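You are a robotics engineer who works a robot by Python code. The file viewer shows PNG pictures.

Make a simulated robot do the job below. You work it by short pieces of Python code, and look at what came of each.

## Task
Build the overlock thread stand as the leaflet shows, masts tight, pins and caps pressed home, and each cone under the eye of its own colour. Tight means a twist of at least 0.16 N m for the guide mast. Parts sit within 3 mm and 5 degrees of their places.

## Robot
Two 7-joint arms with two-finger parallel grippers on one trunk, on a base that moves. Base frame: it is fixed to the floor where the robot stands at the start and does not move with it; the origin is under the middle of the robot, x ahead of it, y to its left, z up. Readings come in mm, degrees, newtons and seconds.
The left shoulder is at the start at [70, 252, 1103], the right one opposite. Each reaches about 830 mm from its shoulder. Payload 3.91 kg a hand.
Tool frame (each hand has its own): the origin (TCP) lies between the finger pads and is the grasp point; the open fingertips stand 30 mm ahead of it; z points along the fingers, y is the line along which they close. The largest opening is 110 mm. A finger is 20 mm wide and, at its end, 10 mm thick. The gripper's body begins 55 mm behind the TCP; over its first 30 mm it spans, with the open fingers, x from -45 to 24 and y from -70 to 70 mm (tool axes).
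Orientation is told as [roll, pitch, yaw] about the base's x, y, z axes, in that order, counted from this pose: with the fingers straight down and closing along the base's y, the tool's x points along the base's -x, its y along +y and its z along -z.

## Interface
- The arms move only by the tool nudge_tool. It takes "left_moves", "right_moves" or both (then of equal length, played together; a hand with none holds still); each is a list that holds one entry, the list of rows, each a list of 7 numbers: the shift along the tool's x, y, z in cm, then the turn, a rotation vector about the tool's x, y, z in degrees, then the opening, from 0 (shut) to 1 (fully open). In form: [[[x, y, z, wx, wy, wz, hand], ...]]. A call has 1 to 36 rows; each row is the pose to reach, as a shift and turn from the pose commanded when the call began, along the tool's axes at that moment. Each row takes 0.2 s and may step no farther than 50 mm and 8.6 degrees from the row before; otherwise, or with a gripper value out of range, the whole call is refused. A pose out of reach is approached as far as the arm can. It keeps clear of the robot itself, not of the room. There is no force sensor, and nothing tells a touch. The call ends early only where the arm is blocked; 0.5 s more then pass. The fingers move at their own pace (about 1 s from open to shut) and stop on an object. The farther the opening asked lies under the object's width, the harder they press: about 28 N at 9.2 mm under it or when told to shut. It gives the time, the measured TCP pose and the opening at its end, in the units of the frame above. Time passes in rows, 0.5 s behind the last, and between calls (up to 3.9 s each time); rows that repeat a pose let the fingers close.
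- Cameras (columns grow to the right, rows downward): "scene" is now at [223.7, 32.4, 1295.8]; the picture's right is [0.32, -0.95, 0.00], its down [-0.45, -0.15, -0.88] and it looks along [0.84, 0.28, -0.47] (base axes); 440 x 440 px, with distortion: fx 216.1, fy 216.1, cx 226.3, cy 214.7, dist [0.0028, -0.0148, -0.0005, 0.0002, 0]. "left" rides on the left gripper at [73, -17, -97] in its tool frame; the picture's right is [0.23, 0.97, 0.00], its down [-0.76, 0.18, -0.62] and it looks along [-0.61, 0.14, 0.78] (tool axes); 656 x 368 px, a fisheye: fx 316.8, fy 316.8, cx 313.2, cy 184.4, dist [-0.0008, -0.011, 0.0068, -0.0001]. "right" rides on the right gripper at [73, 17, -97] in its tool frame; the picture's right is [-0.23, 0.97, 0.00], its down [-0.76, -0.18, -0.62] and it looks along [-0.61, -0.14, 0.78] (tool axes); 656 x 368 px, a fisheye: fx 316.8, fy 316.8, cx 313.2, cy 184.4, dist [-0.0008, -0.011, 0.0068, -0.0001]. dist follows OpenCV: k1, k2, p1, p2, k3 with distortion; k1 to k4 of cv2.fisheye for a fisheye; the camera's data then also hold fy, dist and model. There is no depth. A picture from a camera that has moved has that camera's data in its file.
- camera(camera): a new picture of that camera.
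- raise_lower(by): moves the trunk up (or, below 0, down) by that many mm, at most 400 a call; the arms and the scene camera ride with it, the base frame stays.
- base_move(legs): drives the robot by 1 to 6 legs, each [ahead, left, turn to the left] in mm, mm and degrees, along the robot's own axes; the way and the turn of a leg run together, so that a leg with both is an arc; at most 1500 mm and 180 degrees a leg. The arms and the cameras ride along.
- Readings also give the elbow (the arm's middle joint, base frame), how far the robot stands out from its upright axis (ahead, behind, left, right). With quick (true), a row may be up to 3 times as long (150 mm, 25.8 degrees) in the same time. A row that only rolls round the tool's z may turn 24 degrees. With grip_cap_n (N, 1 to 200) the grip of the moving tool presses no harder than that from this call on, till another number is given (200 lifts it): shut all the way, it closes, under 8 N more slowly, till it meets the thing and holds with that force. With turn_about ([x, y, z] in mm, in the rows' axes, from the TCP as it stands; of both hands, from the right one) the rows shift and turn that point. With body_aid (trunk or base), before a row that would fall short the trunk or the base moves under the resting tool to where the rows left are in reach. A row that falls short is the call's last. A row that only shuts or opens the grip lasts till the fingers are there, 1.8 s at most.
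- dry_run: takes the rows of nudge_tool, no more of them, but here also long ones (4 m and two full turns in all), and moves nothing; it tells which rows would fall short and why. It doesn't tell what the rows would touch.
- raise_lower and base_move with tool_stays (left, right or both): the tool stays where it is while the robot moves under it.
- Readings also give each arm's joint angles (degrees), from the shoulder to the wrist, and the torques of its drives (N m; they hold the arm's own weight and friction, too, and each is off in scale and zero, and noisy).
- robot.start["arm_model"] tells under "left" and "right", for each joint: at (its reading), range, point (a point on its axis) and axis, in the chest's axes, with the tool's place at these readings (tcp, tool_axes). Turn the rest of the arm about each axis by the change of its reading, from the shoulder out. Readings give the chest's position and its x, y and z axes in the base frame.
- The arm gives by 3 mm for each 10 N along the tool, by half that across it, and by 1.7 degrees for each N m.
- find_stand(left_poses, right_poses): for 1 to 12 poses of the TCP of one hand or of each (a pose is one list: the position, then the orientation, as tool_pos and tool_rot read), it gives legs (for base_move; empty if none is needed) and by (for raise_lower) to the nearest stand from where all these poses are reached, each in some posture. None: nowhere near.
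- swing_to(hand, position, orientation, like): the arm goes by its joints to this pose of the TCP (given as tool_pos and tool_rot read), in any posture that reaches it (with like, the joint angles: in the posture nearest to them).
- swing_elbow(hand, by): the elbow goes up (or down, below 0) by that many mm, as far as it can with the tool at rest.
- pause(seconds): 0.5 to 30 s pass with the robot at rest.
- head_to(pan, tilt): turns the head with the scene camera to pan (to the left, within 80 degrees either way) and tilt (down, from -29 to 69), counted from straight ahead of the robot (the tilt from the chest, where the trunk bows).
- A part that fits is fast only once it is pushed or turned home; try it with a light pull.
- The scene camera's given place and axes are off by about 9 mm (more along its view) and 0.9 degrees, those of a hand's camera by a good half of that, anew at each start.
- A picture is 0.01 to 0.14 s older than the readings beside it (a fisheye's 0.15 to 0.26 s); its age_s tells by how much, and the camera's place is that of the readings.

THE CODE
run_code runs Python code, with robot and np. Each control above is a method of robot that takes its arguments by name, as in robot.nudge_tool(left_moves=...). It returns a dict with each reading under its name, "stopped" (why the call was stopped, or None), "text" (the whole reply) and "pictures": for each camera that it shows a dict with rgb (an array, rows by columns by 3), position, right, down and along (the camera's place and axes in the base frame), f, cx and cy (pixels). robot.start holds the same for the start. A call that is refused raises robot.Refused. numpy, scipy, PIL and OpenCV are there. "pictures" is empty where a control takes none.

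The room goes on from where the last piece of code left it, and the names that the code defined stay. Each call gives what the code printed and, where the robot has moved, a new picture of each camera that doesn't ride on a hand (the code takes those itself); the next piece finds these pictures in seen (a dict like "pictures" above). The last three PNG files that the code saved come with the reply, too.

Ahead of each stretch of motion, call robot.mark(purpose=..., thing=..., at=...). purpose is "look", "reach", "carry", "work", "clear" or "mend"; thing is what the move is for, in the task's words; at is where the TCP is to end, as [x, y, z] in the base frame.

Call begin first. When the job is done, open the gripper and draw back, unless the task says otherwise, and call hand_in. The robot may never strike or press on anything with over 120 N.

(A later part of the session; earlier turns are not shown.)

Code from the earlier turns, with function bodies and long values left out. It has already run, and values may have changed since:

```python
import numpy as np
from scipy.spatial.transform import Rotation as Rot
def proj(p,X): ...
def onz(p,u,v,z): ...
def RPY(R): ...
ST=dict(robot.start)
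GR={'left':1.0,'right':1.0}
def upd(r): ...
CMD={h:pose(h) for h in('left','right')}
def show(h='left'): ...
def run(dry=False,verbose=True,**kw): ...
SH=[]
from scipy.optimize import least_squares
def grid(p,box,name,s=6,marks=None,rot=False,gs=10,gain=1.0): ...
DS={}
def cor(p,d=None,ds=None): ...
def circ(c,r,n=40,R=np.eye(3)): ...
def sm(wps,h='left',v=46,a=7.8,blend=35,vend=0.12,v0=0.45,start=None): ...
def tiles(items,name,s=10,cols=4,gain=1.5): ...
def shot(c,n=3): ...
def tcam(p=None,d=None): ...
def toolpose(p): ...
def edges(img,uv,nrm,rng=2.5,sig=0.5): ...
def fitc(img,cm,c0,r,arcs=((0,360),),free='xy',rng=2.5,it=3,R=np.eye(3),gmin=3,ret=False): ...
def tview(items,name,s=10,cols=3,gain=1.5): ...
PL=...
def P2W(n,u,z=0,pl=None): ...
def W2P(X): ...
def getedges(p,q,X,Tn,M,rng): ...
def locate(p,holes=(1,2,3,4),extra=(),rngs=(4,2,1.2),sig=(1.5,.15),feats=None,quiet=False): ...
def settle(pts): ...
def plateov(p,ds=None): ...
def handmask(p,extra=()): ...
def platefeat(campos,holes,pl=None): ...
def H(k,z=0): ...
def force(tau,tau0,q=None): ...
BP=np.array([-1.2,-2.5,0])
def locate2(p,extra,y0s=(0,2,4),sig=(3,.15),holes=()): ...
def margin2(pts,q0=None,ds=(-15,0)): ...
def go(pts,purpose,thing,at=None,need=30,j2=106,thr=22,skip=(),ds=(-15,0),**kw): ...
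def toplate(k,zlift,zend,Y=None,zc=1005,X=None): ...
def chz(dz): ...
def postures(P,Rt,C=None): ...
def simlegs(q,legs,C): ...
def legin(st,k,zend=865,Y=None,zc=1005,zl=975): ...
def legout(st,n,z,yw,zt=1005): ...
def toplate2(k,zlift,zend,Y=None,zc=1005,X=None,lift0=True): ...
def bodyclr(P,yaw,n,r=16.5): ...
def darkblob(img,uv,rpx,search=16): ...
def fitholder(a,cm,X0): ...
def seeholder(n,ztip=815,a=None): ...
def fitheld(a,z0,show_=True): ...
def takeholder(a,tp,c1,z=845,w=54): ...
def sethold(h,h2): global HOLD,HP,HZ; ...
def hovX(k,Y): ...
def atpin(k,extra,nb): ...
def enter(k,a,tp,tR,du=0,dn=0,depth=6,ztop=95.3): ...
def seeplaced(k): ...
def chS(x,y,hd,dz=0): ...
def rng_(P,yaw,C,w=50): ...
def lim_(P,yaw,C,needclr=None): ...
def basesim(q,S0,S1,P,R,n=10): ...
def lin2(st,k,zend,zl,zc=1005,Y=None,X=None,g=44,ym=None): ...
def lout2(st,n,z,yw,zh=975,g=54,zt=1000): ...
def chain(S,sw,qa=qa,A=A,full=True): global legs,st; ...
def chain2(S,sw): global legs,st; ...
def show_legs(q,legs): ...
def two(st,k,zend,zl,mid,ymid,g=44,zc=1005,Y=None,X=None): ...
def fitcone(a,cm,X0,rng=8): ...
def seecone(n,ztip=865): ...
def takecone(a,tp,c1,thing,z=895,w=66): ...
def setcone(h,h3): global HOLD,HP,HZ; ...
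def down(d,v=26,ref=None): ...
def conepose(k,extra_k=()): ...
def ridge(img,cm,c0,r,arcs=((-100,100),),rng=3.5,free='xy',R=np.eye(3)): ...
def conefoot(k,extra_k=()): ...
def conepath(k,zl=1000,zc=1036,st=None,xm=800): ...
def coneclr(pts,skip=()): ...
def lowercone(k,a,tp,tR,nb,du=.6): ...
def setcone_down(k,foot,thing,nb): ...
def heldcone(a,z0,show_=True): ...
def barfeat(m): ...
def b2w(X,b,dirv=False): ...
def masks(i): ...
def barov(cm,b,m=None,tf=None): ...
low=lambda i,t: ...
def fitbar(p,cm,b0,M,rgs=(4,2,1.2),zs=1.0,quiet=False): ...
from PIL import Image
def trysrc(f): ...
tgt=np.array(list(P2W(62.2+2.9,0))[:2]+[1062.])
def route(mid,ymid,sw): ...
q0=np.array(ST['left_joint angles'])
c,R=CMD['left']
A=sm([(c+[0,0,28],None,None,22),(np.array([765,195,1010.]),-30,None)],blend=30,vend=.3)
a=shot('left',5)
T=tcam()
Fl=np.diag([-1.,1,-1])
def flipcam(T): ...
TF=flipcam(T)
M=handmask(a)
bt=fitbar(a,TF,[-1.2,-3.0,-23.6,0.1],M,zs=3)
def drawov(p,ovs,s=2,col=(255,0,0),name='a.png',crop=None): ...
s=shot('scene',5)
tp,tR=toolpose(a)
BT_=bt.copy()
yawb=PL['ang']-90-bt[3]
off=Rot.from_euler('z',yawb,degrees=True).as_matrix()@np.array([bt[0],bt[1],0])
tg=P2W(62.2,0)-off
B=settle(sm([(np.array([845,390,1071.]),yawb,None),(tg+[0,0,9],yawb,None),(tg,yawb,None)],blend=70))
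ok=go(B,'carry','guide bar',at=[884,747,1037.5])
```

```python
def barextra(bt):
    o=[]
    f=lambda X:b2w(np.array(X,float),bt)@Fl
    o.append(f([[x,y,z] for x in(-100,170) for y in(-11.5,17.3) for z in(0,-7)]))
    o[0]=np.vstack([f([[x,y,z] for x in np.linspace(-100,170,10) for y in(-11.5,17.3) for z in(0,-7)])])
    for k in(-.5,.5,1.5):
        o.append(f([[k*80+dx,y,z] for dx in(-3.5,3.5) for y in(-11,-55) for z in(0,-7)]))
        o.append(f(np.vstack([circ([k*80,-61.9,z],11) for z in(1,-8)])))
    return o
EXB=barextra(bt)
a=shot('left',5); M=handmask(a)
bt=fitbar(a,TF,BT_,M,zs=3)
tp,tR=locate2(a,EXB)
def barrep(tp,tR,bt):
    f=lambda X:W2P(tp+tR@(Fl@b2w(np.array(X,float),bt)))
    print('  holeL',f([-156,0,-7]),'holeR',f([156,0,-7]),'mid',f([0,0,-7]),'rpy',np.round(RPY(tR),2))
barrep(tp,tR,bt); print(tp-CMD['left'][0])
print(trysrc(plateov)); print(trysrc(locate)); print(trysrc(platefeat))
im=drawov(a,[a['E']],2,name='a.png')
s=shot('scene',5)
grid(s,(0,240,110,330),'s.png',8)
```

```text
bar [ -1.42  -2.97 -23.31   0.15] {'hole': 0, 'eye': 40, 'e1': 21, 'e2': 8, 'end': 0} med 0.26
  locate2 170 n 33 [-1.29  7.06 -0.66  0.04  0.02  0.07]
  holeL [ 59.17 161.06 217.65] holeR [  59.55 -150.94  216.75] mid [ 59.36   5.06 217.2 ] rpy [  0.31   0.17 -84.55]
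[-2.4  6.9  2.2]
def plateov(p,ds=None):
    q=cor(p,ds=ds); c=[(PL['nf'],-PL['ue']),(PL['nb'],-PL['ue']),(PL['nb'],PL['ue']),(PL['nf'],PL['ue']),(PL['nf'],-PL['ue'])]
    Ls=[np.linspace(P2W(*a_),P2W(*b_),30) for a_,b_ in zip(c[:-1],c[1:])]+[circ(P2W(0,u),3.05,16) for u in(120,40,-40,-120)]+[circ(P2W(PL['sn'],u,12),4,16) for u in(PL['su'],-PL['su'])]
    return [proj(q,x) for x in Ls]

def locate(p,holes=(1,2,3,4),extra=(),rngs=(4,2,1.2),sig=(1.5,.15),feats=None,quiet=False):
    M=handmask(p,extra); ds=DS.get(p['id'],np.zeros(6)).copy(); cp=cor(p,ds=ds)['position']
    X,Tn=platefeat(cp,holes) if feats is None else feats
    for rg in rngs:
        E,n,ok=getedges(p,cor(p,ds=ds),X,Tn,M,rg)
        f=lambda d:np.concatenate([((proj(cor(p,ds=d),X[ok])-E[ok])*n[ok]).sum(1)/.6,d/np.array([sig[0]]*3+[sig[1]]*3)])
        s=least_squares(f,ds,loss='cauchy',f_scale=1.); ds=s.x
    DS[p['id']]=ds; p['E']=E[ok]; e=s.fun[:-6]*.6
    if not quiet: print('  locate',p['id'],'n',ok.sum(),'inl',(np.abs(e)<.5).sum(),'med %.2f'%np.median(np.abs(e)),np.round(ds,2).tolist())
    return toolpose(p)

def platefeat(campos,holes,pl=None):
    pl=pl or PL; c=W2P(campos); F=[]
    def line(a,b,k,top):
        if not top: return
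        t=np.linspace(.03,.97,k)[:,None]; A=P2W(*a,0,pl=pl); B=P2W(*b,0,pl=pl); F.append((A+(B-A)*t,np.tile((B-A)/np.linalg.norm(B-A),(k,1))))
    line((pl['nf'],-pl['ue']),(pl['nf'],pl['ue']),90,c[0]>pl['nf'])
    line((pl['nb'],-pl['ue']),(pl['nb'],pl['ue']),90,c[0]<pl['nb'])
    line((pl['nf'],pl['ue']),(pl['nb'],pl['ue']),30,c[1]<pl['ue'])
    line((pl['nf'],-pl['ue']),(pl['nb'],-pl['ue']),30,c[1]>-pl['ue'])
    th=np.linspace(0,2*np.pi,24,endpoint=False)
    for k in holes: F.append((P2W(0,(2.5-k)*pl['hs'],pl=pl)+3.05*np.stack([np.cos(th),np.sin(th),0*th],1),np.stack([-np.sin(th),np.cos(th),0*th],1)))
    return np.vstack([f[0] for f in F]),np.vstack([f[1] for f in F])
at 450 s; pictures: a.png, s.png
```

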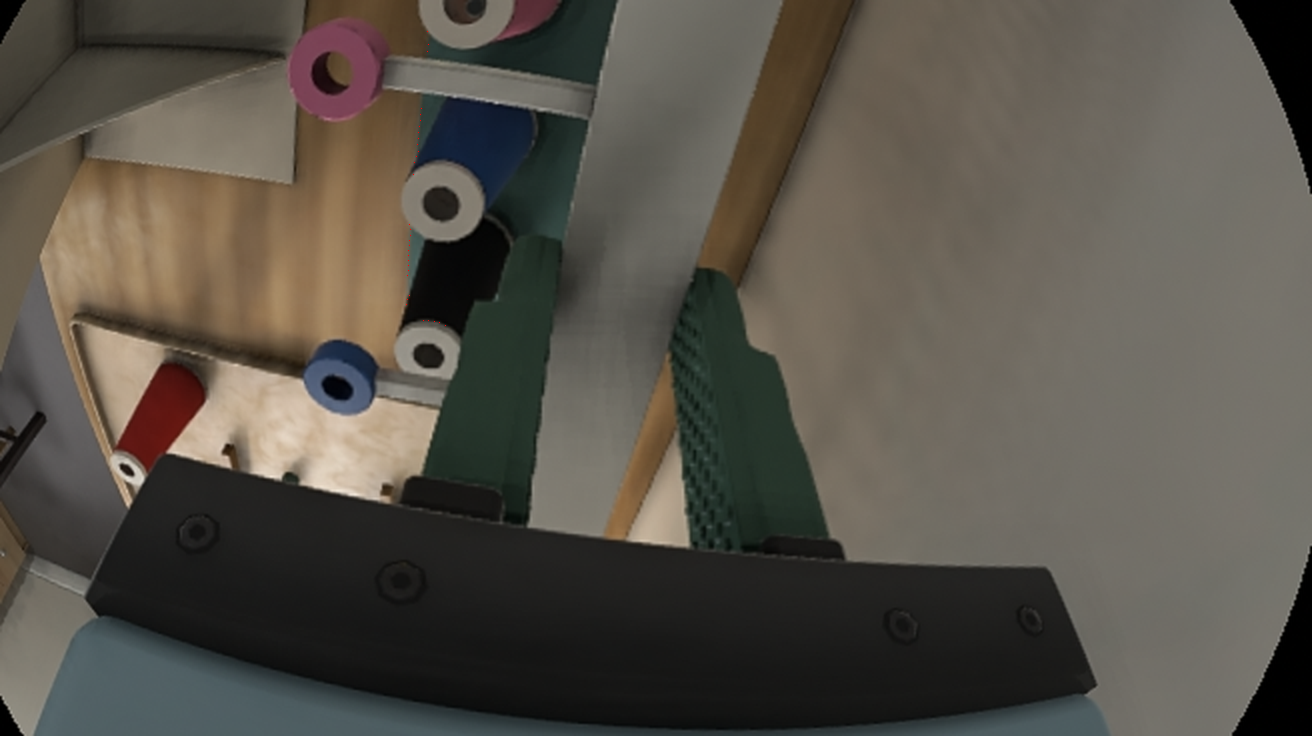

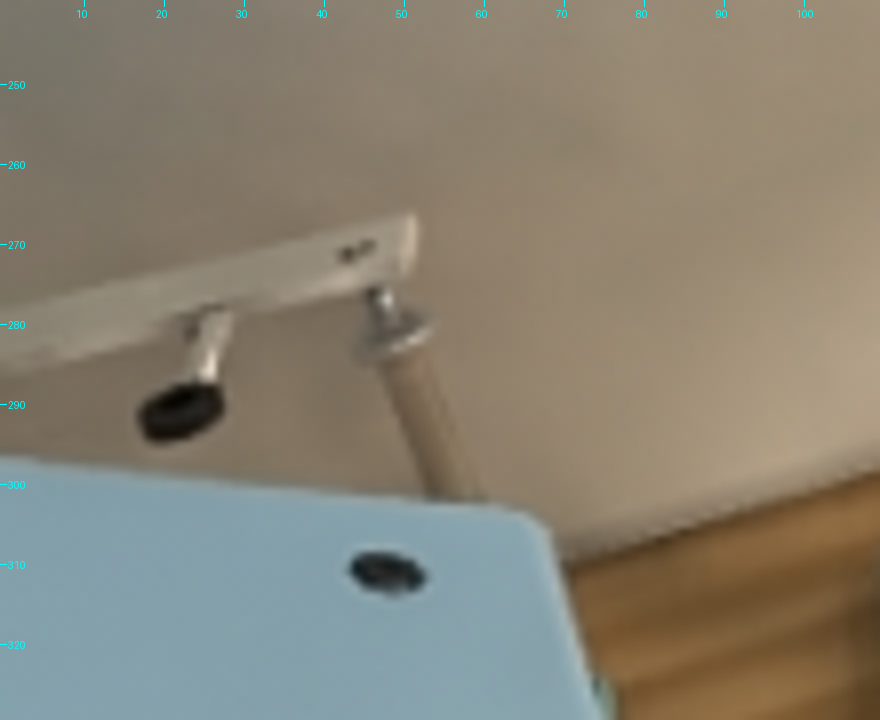

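```python
for p in SH[135:]:
    print(p['id'],p['cam'],round(p['t'],1),np.round(p['tool'][0],1) if p['cam']!='scene' else '',round(p['w'],1) if p.get('w') is not None else '', DS.get(p['id'],np.zeros(0)).round(2), len(p.get('E',[])))
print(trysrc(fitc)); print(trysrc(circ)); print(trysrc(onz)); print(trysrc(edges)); print(PL)
```

```text
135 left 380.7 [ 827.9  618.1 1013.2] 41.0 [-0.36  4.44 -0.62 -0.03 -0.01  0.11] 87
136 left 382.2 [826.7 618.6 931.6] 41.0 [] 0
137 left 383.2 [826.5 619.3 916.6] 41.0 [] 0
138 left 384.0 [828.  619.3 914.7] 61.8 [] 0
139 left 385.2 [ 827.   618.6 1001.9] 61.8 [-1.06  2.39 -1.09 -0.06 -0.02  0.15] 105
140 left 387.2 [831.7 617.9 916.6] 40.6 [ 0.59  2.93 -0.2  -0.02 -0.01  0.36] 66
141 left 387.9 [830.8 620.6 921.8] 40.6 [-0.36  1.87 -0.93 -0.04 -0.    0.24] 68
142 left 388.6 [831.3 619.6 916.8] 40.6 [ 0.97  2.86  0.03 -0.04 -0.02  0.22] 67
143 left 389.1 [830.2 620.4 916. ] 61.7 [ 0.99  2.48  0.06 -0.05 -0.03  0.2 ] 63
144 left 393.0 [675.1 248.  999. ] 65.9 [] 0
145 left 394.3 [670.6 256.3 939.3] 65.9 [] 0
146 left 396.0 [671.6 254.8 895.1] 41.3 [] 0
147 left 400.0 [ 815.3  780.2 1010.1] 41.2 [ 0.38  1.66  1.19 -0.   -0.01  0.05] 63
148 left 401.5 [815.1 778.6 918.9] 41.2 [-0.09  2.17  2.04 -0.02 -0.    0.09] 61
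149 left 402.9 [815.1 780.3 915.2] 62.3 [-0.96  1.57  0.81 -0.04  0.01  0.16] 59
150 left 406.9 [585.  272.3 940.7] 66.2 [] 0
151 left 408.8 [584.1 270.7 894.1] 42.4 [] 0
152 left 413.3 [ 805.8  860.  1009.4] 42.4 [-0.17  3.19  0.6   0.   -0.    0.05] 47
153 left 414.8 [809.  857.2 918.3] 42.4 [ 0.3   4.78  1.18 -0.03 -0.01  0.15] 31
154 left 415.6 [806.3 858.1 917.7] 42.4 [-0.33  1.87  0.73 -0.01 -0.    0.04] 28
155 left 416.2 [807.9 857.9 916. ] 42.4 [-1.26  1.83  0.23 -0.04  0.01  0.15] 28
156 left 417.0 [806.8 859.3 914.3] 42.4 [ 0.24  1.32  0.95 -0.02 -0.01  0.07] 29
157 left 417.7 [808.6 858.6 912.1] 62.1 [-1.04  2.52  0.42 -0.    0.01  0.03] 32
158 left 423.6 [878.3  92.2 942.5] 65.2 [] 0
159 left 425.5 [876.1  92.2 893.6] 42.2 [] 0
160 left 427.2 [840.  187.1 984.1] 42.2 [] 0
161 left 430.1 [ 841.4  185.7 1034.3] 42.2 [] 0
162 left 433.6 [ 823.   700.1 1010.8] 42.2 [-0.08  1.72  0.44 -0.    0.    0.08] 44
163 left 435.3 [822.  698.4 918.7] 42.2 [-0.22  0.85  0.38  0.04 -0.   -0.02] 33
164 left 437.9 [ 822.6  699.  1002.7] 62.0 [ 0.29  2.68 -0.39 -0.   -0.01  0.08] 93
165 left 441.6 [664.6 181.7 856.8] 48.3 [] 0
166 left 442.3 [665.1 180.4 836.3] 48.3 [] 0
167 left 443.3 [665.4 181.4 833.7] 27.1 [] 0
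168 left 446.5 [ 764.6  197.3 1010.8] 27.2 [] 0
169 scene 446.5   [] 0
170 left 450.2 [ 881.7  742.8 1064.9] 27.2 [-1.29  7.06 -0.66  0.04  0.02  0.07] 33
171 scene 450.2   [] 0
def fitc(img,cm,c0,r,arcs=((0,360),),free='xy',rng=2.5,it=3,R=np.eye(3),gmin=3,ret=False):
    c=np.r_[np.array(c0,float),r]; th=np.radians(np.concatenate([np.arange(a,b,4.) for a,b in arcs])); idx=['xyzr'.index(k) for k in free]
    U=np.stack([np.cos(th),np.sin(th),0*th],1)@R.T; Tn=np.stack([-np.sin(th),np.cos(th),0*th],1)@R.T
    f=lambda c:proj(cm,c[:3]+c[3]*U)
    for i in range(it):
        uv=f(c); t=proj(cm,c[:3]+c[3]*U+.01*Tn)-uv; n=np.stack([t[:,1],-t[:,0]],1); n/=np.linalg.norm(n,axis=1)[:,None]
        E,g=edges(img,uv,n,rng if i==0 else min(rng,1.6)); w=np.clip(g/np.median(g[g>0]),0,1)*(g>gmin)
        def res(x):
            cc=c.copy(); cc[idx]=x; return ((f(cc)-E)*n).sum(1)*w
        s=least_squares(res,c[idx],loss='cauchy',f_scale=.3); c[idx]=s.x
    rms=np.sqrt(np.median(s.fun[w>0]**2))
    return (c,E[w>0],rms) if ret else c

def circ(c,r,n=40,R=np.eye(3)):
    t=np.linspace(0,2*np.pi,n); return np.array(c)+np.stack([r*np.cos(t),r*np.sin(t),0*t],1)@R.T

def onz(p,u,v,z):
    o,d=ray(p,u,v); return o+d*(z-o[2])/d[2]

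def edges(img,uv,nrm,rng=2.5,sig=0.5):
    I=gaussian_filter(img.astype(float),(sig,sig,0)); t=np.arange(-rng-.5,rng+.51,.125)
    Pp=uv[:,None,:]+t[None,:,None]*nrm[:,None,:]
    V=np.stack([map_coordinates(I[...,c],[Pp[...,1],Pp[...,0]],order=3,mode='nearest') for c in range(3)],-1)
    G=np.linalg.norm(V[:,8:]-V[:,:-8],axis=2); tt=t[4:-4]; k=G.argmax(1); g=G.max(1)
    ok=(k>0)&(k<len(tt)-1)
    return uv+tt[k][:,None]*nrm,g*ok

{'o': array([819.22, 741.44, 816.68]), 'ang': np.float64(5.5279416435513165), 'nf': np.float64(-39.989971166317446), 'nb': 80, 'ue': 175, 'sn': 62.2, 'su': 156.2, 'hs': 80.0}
at 450 s; pictures: none, as the robot has not moved
```

```python
byid={p['id']:p for p in SH}
p164=byid[164]
ov=[]
for k in(1,2,3,4):
    c=H(k,929-816.68) if H(k,0)[2]>100 else H(k,929)
    print(k,c)
    ov+= [proj(cor(p164),circ(c,r,90)) for r in(6.3,14.5)]
im1=drawov(p164,ov+plateov(p164)[:4],2,name='a.png')
DS[170]=np.array([-1.3,3,-.6,0,0,.07])
ov=[]
for k in(1,2,3,4):
    c=H(k,929-816.68) if H(k,0)[2]>100 else H(k,929)
    ov+= [proj(cor(a),circ(c,r,90)) for r in(6.3,14.5)]
drawov(a,ov+plateov(a)[:4],5,name='b.png',crop=(150,0,350,210))
```

```text
1 [807.66 860.88 929.  ]
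2 [815.37 781.26 929.  ]
3 [823.08 701.63 929.  ]
4 [830.78 622.   929.  ]
at 450 s; pictures: a.png, b.png
```

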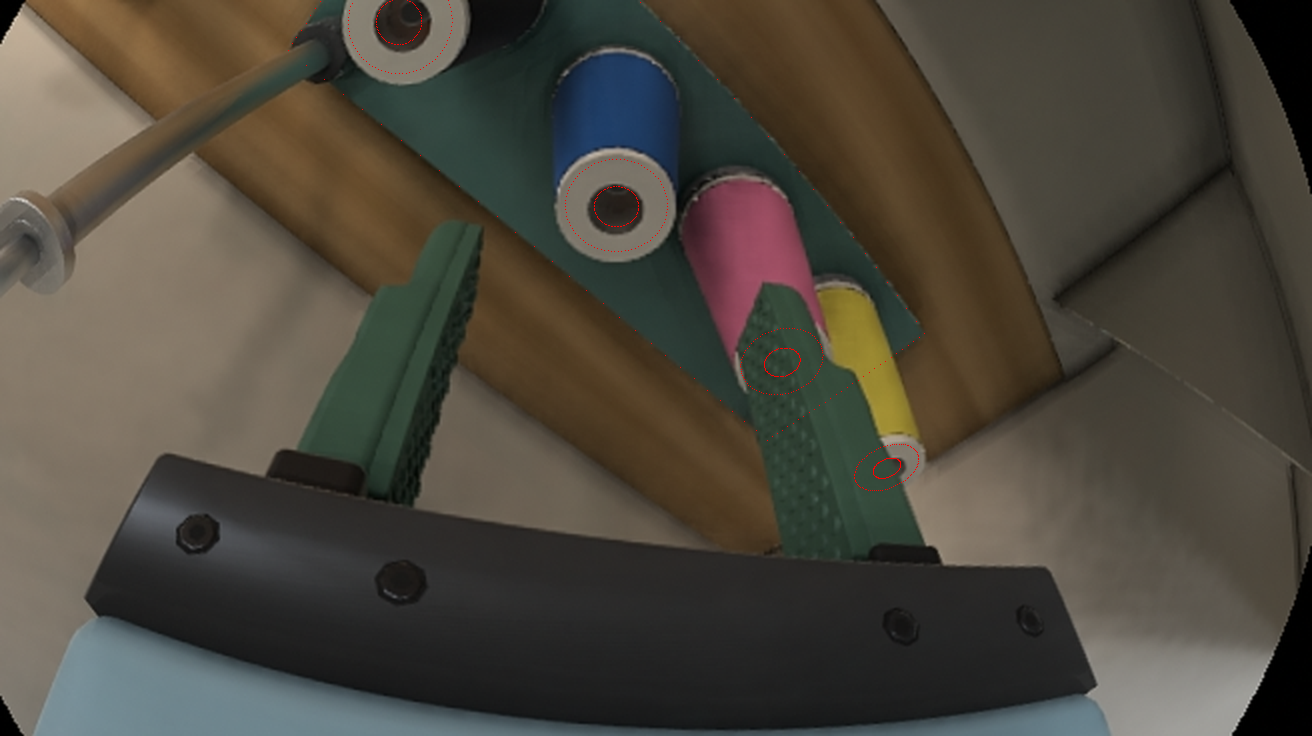

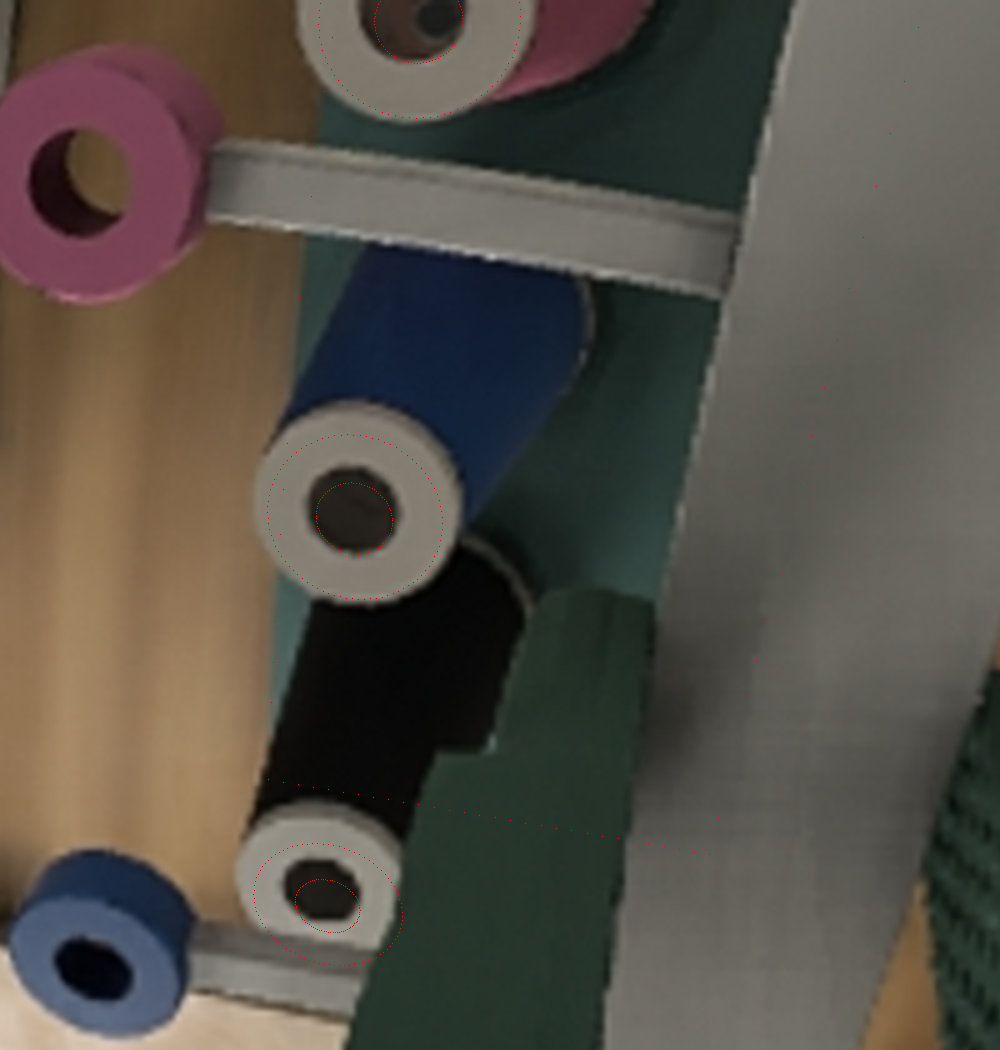

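```python
def ringobs(p,c,r,M,rng=2.5,n=60):
    th=np.linspace(0,2*np.pi,n,endpoint=False); U=np.stack([np.cos(th),np.sin(th),0*th],1); Tn=np.stack([-np.sin(th),np.cos(th),0*th],1)
    E,nn,ok=getedges(p,cor(p),c+r*U,Tn,M,rng)
    return U[ok],E[ok],nn[ok]
for pid in(164,162,170):
    p=byid[pid]
    for k in(2,3,4):
        for r0 in(7.5,17):
            try:
                c,E,rms=fitc(p['rgb'],cor(p),H(k,927),r0,free='xyr',rng=4,ret=True)
                print(pid,k,W2P(c[:3])[:2].round(2)-[0,(2.5-k)*80],round(c[3],2),len(E),round(rms,2))
            except Exception as e: print(pid,k,'err')
drawov(byid[162],[],2,name='a.png')
```

```text
164 2 [0. 0.] 7.5 0 nan
164 2 [0. 0.] 17.0 0 nan
164 3 [-0.  0.] 7.5 0 nan
164 3 [-0.  0.] 17.0 0 nan
164 4 [0. 0.] 7.5 0 nan
164 4 [0. 0.] 17.0 0 nan
162 2 [0. 0.] 7.5 0 nan
162 2 [0. 0.] 17.0 0 nan
162 3 [ 21.69 -19.62] 37.92 7 0.3
162 3 [ 42.   -32.69] 68.34 6 0.13
162 4 [0. 0.] 7.5 0 nan
162 4 [0. 0.] 17.0 0 nan
170 2 [0. 0.] 7.5 0 nan
170 2 [0. 0.] 17.0 0 nan
170 3 [-0.  0.] 7.5 0 nan
170 3 [-0.  0.] 17.0 0 nan
170 4 [0. 0.] 7.5 0 nan
170 4 [0. 0.] 17.0 0 nan
at 450 s; pictures: a.png
```

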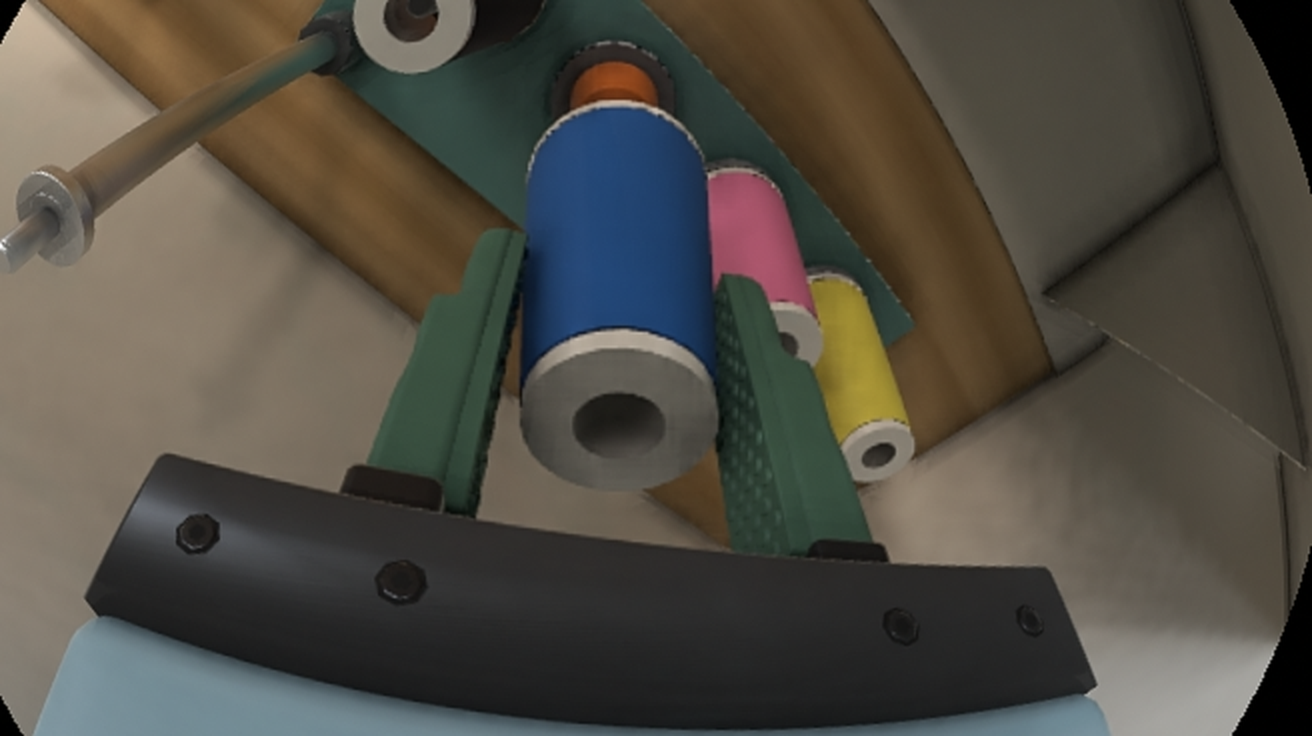

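```python
RO={}
for pid,ks in((164,(3,4)),(162,(1,4)),(170,(2,3,4))):
    p=byid[pid]
    for k in ks:
        for r0 in(7.5,17):
            c,E,rms=fitc(p['rgb'],cor(p),H(k,111),r0,free='xyr',rng=4,ret=True)
            print(pid,k,W2P(c[:3])[:2].round(2)-[0,(2.5-k)*80],round(c[3],2),len(E),round(rms,2)); RO[pid,k,r0]=(c,E)
it=[]
for (pid,k,r0),(c,E) in RO.items():
    if r0==17:
        p=byid[pid]; uv=proj(cor(p),c[:3][None])[0]; c2=RO[pid,k,7.5][0]
        box=(int(uv[0])-38,int(uv[1])-38,int(uv[0])+38,int(uv[1])+38)
        it.append((p,box,[proj(cor(p),circ(c[:3],c[3])),proj(cor(p),circ(c2[:3],c2[3]))]))
tiles(it,'a.png',5,4,1.3)
```

```text
164 3 [1.33 0.94] 7.99 90 0.11
164 3 [0.8 0.3] 17.85 88 0.35
164 4 [0.3  0.83] 7.99 76 0.07
164 4 [-0.59  0.67] 17.96 59 0.29
162 1 [0.7  2.99] 7.93 90 0.09
162 1 [1.16 0.05] 18.97 70 0.29
162 4 [0.17 0.12] 7.99 69 0.1
162 4 [-0.52  0.  ] 17.81 60 0.3
170 2 [-1.41  1.49] 7.91 65 0.14
170 2 [-1.29  1.82] 17.27 57 0.12
170 3 [-0.63  0.79] 7.65 90 0.11
170 3 [-0.27  1.56] 17.38 90 0.27
170 4 [-1.58  2.43] 7.58 90 0.12
170 4 [-1.87  2.75] 16.58 65 0.2
Traceback (most recent call last):
  File "code269", line 13, in <module>
    box=(int(uv[0])-38,int(uv[1])-38,int(uv[0])+38,int(uv[1])+38)
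             ~~^^^
IndexError: invalid index to scalar variable.
at 450 s; pictures: none, as the robot has not moved
```

```python
def innerobs(p,k,c):
    cc,E,rms=fitc(p['rgb'],cor(p),c[:3],c[3],free='xyr',rng=1.6,ret=True)
    th=np.linspace(0,2*np.pi,48,endpoint=False); U=np.stack([np.cos(th),np.sin(th),0*th],1); Tn=np.stack([-np.sin(th),np.cos(th),0*th],1)
    M=np.zeros(p['rgb'].shape[:2],np.uint8); M[:2]=1
    E,nn,ok=getedges(p,cor(p),cc[:3]+cc[3]*U,Tn,M,1.2)
    return U[ok],E[ok],nn[ok]
def plobs(p,extra=()):
    q=cor(p); X,Tn=platefeat(q['position'],()); E,n,ok=getedges(p,q,X,Tn,handmask(p,extra),1.2)
    res=((proj(q,X[ok])-E[ok])*n[ok]).sum(1); g=np.abs(res)<.9
    return X[ok][g],E[ok][g],n[ok][g]
OB={(pid,k):innerobs(byid[pid],k,RO[pid,k,7.5][0]) for (pid,k,r0) in RO if r0==7.5}
PO={pid:plobs(byid[pid],EXB if pid==170 else ()) for pid in(162,164,170)}
print({k:len(v[0]) for k,v in PO.items()})
def joint(pids,OB,PO,sigp=3,sigz=1.5,sigr=.15):
    ks=sorted({k for _,k in OB}); keys=list(OB)
    def un(x):
        D={pid:x[6*i:6*i+6] for i,pid in enumerate(pids)}; j=6*len(pids)
        C={k:x[j+2*i:j+2*i+2] for i,k in enumerate(ks)}; j+=2*len(ks)
        return D,C,x[j],dict(zip(keys,x[j+1:]))
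    def f(x):
        D,C,z,Rr=un(x); o=[]
        for pid in pids:
            q=cor(byid[pid],ds=D[pid]); X,E,n=PO[pid]; o.append(((proj(q,X)-E)*n).sum(1)/.6)
            o.append((D[pid]-[0,2,0,0,0,0])/[sigp,sigp,sigz,sigr,sigr,sigr])
            for (pp,k),(U,E,n) in OB.items():
                if pp==pid: o.append(((proj(q,P2W(C[k][0],(2.5-k)*80+C[k][1],z)+Rr[pp,k]*U)-E)*n).sum(1)/.5)
        o.append(np.concatenate([C[k] for k in ks])/1.5); o.append([(z-111)/2])
        return np.concatenate(o)
    x0=np.r_[np.concatenate([DS[p] for p in pids]),np.zeros(2*len(ks)),111,np.full(len(keys),7.9)]
    s=least_squares(f,x0,loss='cauchy'); D,C,z,Rr=un(s.x); sd=np.sqrt(np.diag(np.linalg.inv(s.jac.T@s.jac)))
    for i,pid in enumerate(pids): print(pid,D[pid].round(2),'sd',sd[6*i:6*i+6].round(2))
    print({k:v.round(2).tolist() for k,v in C.items()},'z',round(z,2),'cost',round(s.cost,1))
    return D,C,z
for sz in(1.0,3):
    D,C,z=joint([162,164,170],OB,PO,sigz=sz); DS[170]=D[170]; tp,tR=toolpose(a); barrep(tp,tR,bt)
```

```text
{162: 49, 164: 91, 170: 24}
162 [-0.07  2.2   0.51 -0.06  0.01  0.07] sd [0.57 0.8  0.61 0.13 0.1  0.11]
164 [ 0.36  2.03 -0.51  0.07 -0.01  0.12] sd [0.55 0.78 0.57 0.12 0.1  0.08]
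170 [ 0.07  2.49  3.   -0.02  0.02  0.06] sd [0.84 1.08 1.21 0.15 0.13 0.11]
{1: [-0.07, -0.17], 2: [-0.3, 0.5], 3: [0.43, -0.35], 4: [-0.57, 0.87]} z 113.7 cost 24.1
  holeL [ 60.09 156.25 221.21] holeR [  60.43 -155.75  220.67] mid [ 60.26   0.25 220.94] rpy [  0.31   0.1  -84.56]
162 [-0.11  2.28  0.65 -0.07  0.02  0.07] sd [0.57 0.88 0.68 0.14 0.1  0.11]
164 [ 0.37  2.01 -0.58  0.08 -0.01  0.13] sd [0.56 0.83 0.62 0.13 0.1  0.08]
170 [ 0.08  2.42  3.05 -0.01  0.01  0.06] sd [0.84 1.1  1.22 0.15 0.13 0.1 ]
{1: [-0.09, -0.05], 2: [-0.31, 0.49], 3: [0.43, -0.38], 4: [-0.57, 0.87]} z 113.69 cost 23.0
  holeL [ 60.09 156.21 221.28] holeR [  60.42 -155.79  220.66] mid [ 60.26   0.21 220.97] rpy [  0.31   0.12 -84.56]
at 450 s; pictures: none, as the robot has not moved
```

```python
def mastov(cm,sx,zc=1007,zs=1025):
    c=P2W(62.2,sx*156.2); Ls=[circ([c[0],c[1],zc],12),circ([c[0],c[1],zc-4],12),circ([c[0],c[1],zs],4),np.linspace([c[0],c[1],900],[c[0],c[1],1045],20)]
    return [proj(cm,x) for x in Ls]
s=shot('scene',9)
cs=cor(s); tf=lambda X: tp+(b2w(X,bt)@Fl)@tR.T
ov=mastov(cs,-1)+barov(cs,None,tf=tf)
tiles([(s,(14,258,66,304),None),(s,(14,258,66,304),ov)],'s.png',14,2,1.2)
tiles([(byid[162],(0,70,70,150),mastov(cor(byid[162],ds=D[162]),-1)),(byid[164],(0,80,70,160),mastov(cor(byid[164],ds=D[164]),-1))],'a.png',9,2,1.2)
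print(cs['position'])
```

```text
[ 266.91  354.29 1405.77]
at 450 s; pictures: s.png, a.png
```

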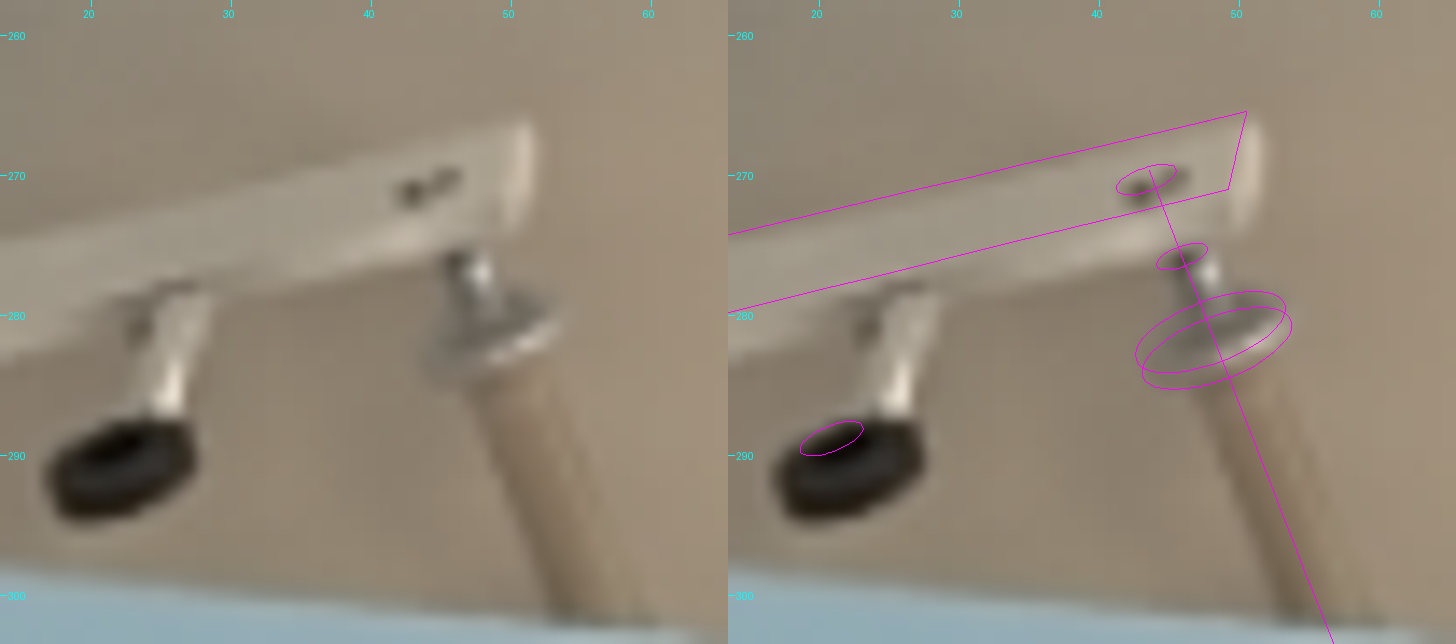

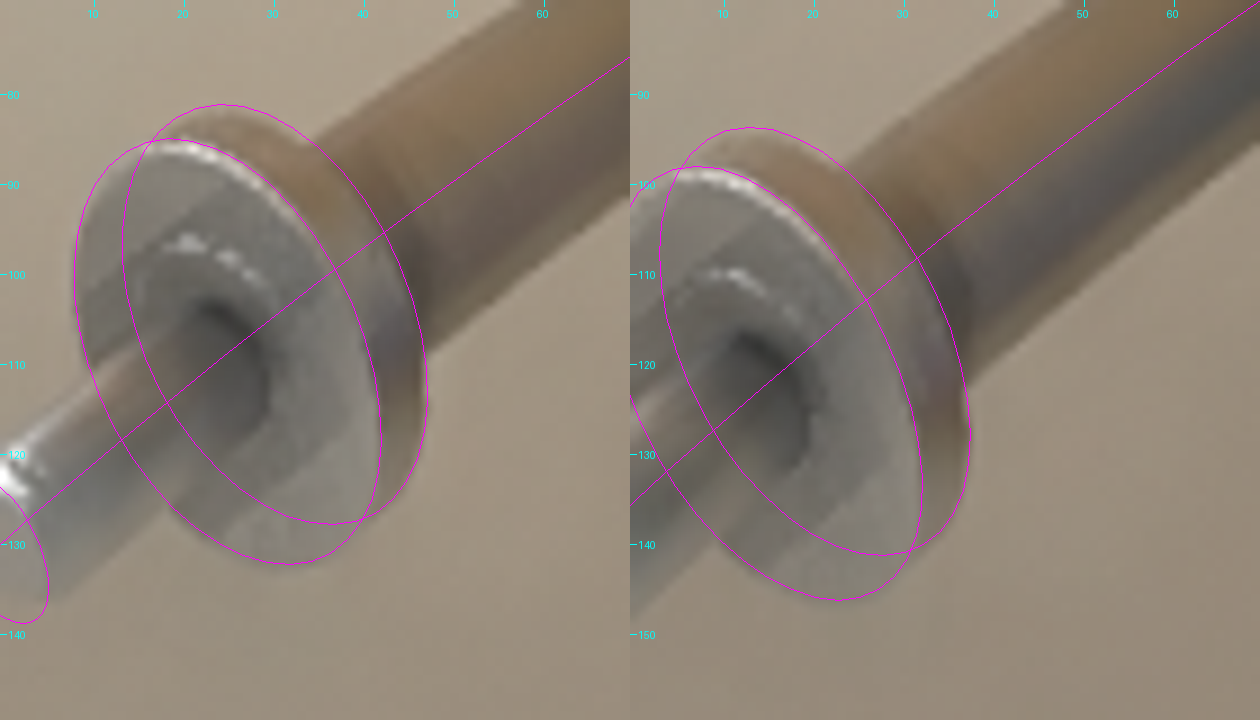

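```python
robot.mark(purpose='carry',thing='guide bar',at=[884,747,1037.5])
F,e=down([1.9,0.3,-7.0],v=10); show()
def barlook(pids0=(162,164,170),y0=2.4,z0=2.):
    global a,bt,tp,tR
    a=shot('left',5); pid=a['id']; byid[pid]=a
    bt=fitbar(a,TF,BT_,handmask(a),zs=3)
    DS[pid]=np.array([0,y0,z0,0,0,.06])
    for k in(2,3,4):
        c,E,rms=fitc(a['rgb'],cor(a),P2W(C[k][0],(2.5-k)*80+C[k][1],z),7.8,free='xy',rng=3.5,ret=True)
        print('   ring',k,(W2P(c[:3])[:2]-[0,(2.5-k)*80]).round(2),len(E),round(rms,2))
        if rms<.25 and len(E)>40: OB[pid,k]=innerobs(a,k,c)
    q=cor(a); X,Tn=platefeat(q['position'],()); E,n,ok=getedges(a,q,X,Tn,handmask(a,EXB),2.5); res=((proj(q,X[ok])-E[ok])*n[ok]).sum(1); g=np.abs(res-np.median(res))<.8
    PO[pid]=(X[ok][g],E[ok][g],n[ok][g])
    pids=list(pids0)+[pid]
    D_,C_,z_=joint(pids,{k:v for k,v in OB.items() if k[0] in pids},PO,sigz=2); DS[pid]=D_[pid]; tp,tR=toolpose(a); barrep(tp,tR,bt)
    return D_
D_=barlook()
s=shot('scene',9); cs=cor(s); tf=lambda X: tp+(b2w(X,bt)@Fl)@tR.T
ov=[x+[.6,.2] for x in mastov(cs,-1)+barov(cs,None,tf=tf)]
tiles([(s,(14,258,66,304),None),(s,(14,258,66,304),ov)],'s.png',14,2,1.2)
```

```text
F [-0.12 -0.08 -0.38] short by 0.5 z 1058.4 None
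left t 450.8 pos [ 885.9  742.6 1058.4] rot [  0.3   0.2 -84.7] w 27.2 | meas-cmd [ 0.84 -1.77  3.4 ] [ 0.23 -0.28 -0.03] | stopped None
   q [69.2, 135.8, -95.4, 75.1, 126.9, -67.7, -81.1] elbow [592.3, 733.8, 1345.8] tau [-7.21, 11.53, 5.47, -5.22, -0.17, 0.21, 0.07]
  bar [ -1.46  -2.98 -23.3    0.18] {'hole': 0, 'eye': 40, 'e1': 20, 'e2': 8, 'end': 0} med 0.30
   ring 2 [ 0.45 -0.59] 65 0.11
   ring 3 [ 1.1  -1.77] 90 0.03
   ring 4 [ 0.06 -0.92] 66 0.12
162 [ 0.03  2.15  0.58 -0.06  0.03  0.08] sd [0.57 0.86 0.64 0.13 0.1  0.11]
164 [ 0.53  1.79 -0.78  0.11 -0.    0.14] sd [0.55 0.89 0.63 0.15 0.1  0.08]
170 [0.41 2.33 2.95 0.   0.06 0.05] sd [0.79 1.07 1.15 0.14 0.13 0.09]
173 [-1.15  3.32  1.16 -0.01 -0.06  0.11] sd [0.79 1.09 1.1  0.14 0.13 0.1 ]
{1: [-0.0, 0.06], 2: [-0.2, 0.49], 3: [0.53, -0.49], 4: [-0.46, 0.78]} z 113.53 cost 28.7
  holeL [ 62.99 156.81 212.63] holeR [  63.31 -155.18  211.86] mid [ 63.15   0.82 212.25] rpy [  0.33   0.14 -84.59]
at 451 s; pictures: scene, s.png
```

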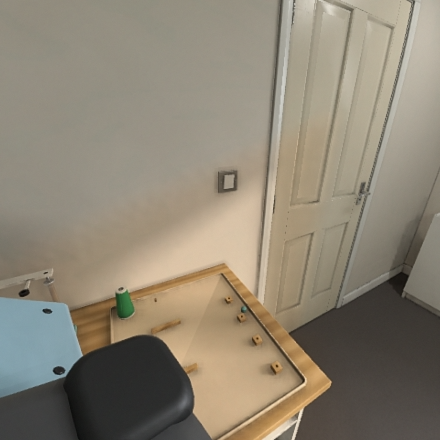

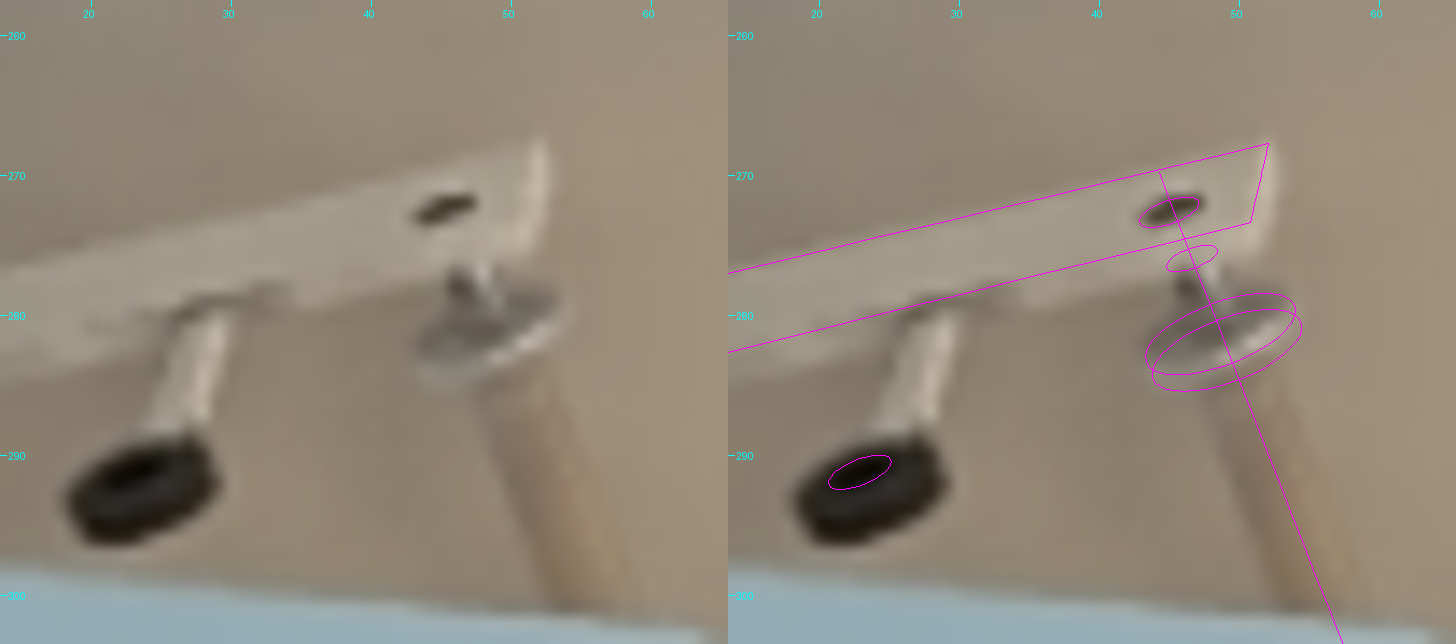

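```python
tauB=np.array(ST['left_joint torques'])
F,e=down([-0.45,-0.35,-12.0],v=7); show()
D_=barlook((162,164,170,173),y0=2.5,z0=1.5)
s=shot('scene',9); cs=cor(s); tf=lambda X: tp+(b2w(X,bt)@Fl)@tR.T
ov=[x+[.6,.2] for x in mastov(cs,-1)+barov(cs,None,tf=tf)]
tiles([(s,(14,258,66,304),None),(s,(14,258,66,304),ov)],'s.png',14,2,1.2)
```

```text
F [ -1.42   1.37 -18.61] short by 9.1 z 1055.5 None
left t 451.8 pos [ 884.9  742.8 1055.5] rot [  0.7   0.  -84.6] w 27.2 | meas-cmd [ 0.29 -1.22 12.5 ] [ 0.07 -0.7   0.07] | stopped None
   q [69.8, 135.5, -95.9, 74.8, 126.7, -67.4, -81.2] elbow [589.7, 737.5, 1342.8] tau [-5.48, 6.36, 0.33, -1.82, -0.41, -0.07, 0.11]
  bar [ -1.39  -2.98 -23.21   0.11] {'hole': 0, 'eye': 40, 'e1': 22, 'e2': 8, 'end': 0} med 0.27
   ring 2 [-0.93 -0.93] 60 0.14
   ring 3 [-0.27 -2.3 ] 90 0.12
   ring 4 [-1.46 -2.09] 75 0.14
162 [-0.05  2.25  0.61 -0.07  0.02  0.07] sd [0.56 0.87 0.66 0.14 0.1  0.11]
164 [ 0.44  1.9  -0.74  0.1  -0.01  0.14] sd [0.54 0.85 0.59 0.14 0.1  0.08]
170 [ 0.09  2.26  2.7  -0.02  0.03  0.08] sd [0.72 1.   1.08 0.14 0.12 0.09]
173 [-1.51  3.21  0.84 -0.04 -0.1   0.13] sd [0.81 1.03 1.02 0.15 0.14 0.09]
175 [ 0.84  0.49  0.9   0.75  0.12 -0.03] sd [0.87 1.32 1.51 0.31 0.16 0.1 ]
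{1: [-0.06, -0.05], 2: [-0.31, 0.29], 3: [0.45, -0.45], 4: [-0.54, 0.86]} z 113.66 cost 40.0
  holeL [ 64.   154.99 210.64] holeR [  63.38 -156.98  206.63] mid [ 63.69  -1.   208.64] rpy [  0.66   0.74 -84.7 ]
at 452 s; pictures: scene, s.png
```

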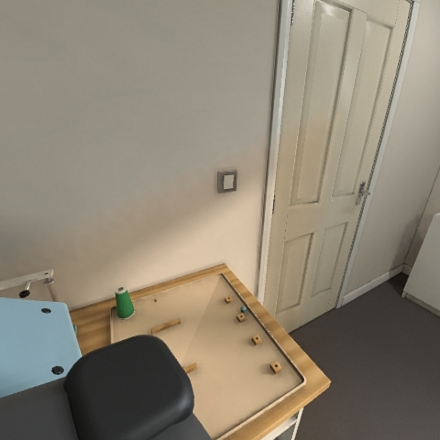

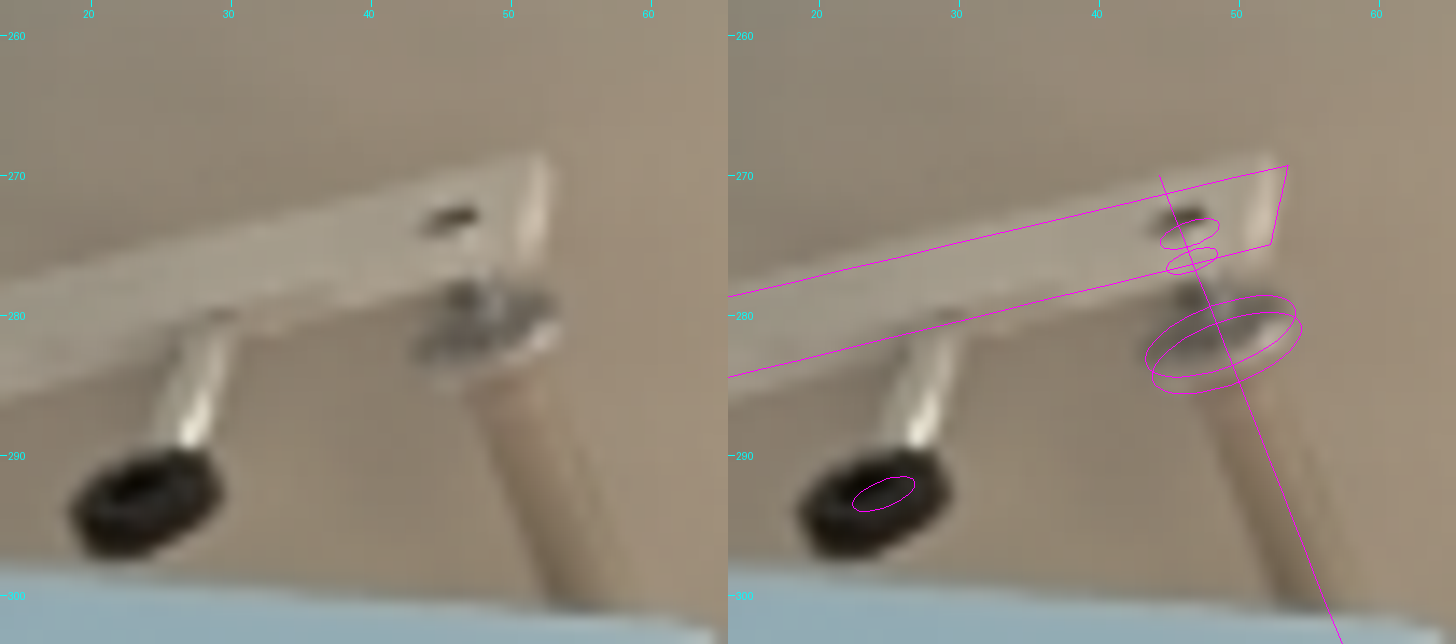

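```python
robot.mark(purpose='mend',thing='guide bar',at=[883.5,746.5,1053])
c,R=CMD['left']
r=run(left=[(c+[0,0,4.5],R,GR['left']),(c+[-.3,0,7.0],R,GR['left'])])
print(force(ST['left_joint torques'],tauB))
D_=barlook((162,164,170,173),y0=2.5,z0=1.5)
s=shot('scene',9); cs=cor(s); tf=lambda X: tp+(b2w(X,bt)@Fl)@tR.T
ov=[x+[.6,.2] for x in mastov(cs,-1)+barov(cs,None,tf=tf)]
tiles([(s,(14,258,66,304),None),(s,(14,258,66,304),ov)],'s.png',14,2,1.2)
```

```text
left t 452.4 pos [ 885.   742.7 1055.6] rot [  0.5   0.  -84.5] w 27.2 | meas-cmd [ 0.69 -1.32  5.6 ] [ 0.05 -0.5   0.17] | stopped None
   q [69.7, 135.7, -95.6, 75.2, 126.6, -67.5, -81.0] elbow [588.5, 738.8, 1342.9] tau [-7.19, 9.87, 4.95, -3.74, -0.08, -0.1, 0.09]
[-1.63 -1.2  -3.6 ]
  bar [ -1.37  -2.98 -23.26   0.12] {'hole': 0, 'eye': 40, 'e1': 21, 'e2': 8, 'end': 0} med 0.29
   ring 2 [-0.88 -0.28] 65 0.11
   ring 3 [-0.22 -1.73] 90 0.14
   ring 4 [-1.23 -1.56] 73 0.12
162 [-0.06  2.25  0.61 -0.07  0.02  0.07] sd [0.56 0.87 0.66 0.14 0.1  0.11]
164 [ 0.42  1.91 -0.71  0.1  -0.01  0.14] sd [0.54 0.85 0.59 0.14 0.1  0.08]
170 [ 0.13  2.3   2.77 -0.02  0.03  0.06] sd [0.75 1.02 1.08 0.14 0.12 0.09]
173 [-1.46  3.25  0.92 -0.03 -0.1   0.12] sd [0.85 1.05 1.01 0.15 0.15 0.09]
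177 [ 1.42 -0.34  0.47  0.76  0.27 -0.08] sd [0.96 1.38 1.42 0.31 0.18 0.11]
{1: [-0.06, -0.04], 2: [-0.27, 0.34], 3: [0.44, -0.44], 4: [-0.54, 0.86]} z 113.66 cost 40.7
  holeL [ 64.24 154.98 210.77] holeR [  63.74 -156.99  206.33] mid [ 63.99  -1.01 208.55] rpy [  0.33   0.82 -84.68]
at 452 s; pictures: scene, s.png
```

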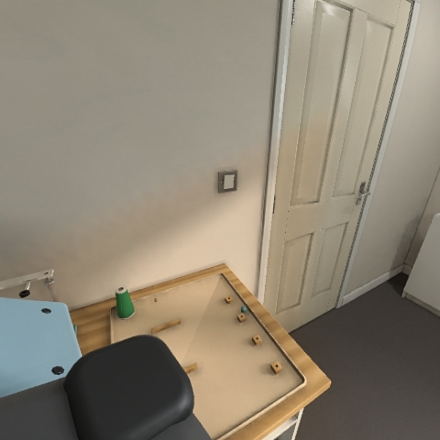

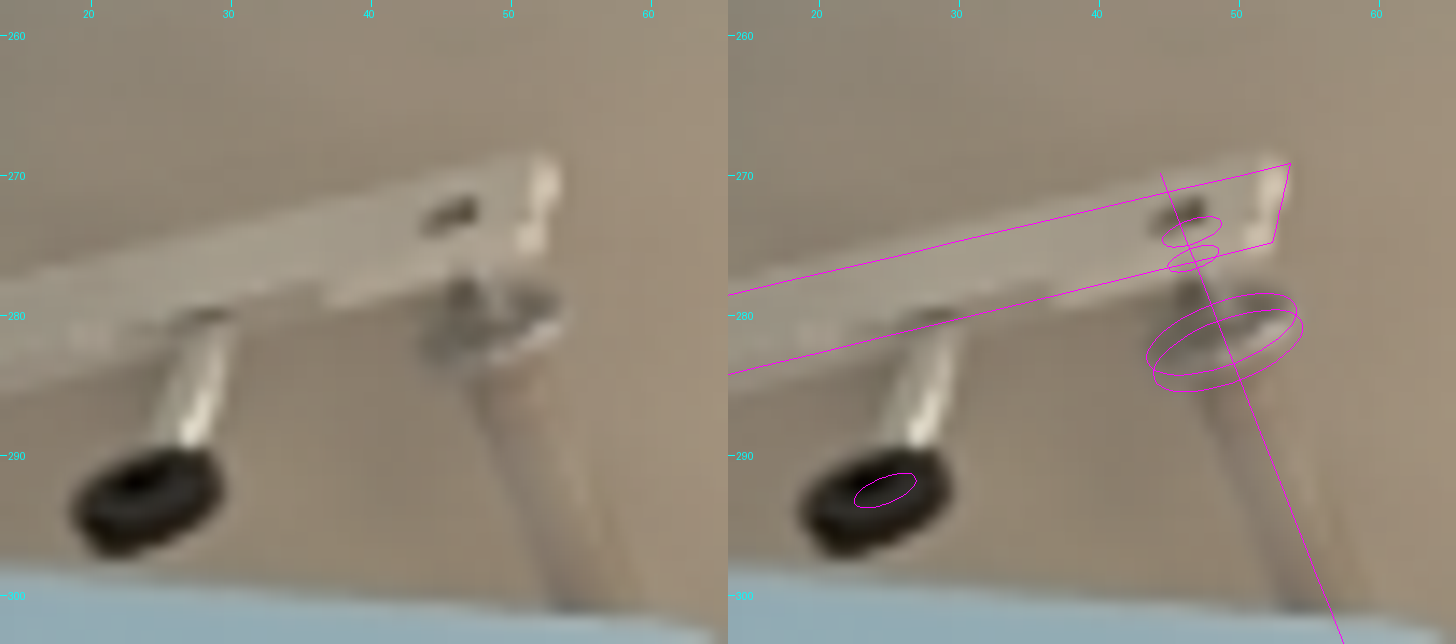

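```python
it=[]
for pid in(170,173,177):
    p=byid[pid]
    for k in(2,3,4):
        if (pid,k) not in OB: continue
        U,E,n=OB[pid,k]; m=E.mean(0); box=(int(m[0])-22,max(int(m[1])-22,0),int(m[0])+22,max(int(m[1])-22,0)+44)
        it.append((p,box,[e for e in E[::3]]))
tiles(it,'a.png',8,3,1.3)
drawov(a,[PO[a['id']][1]],2,name='b.png')
print({k:len(v[0]) for k,v in PO.items()})
```

```text
{162: 49, 164: 91, 170: 24, 173: 19, 175: 13, 177: 15}
at 452 s; pictures: a.png, b.png
```

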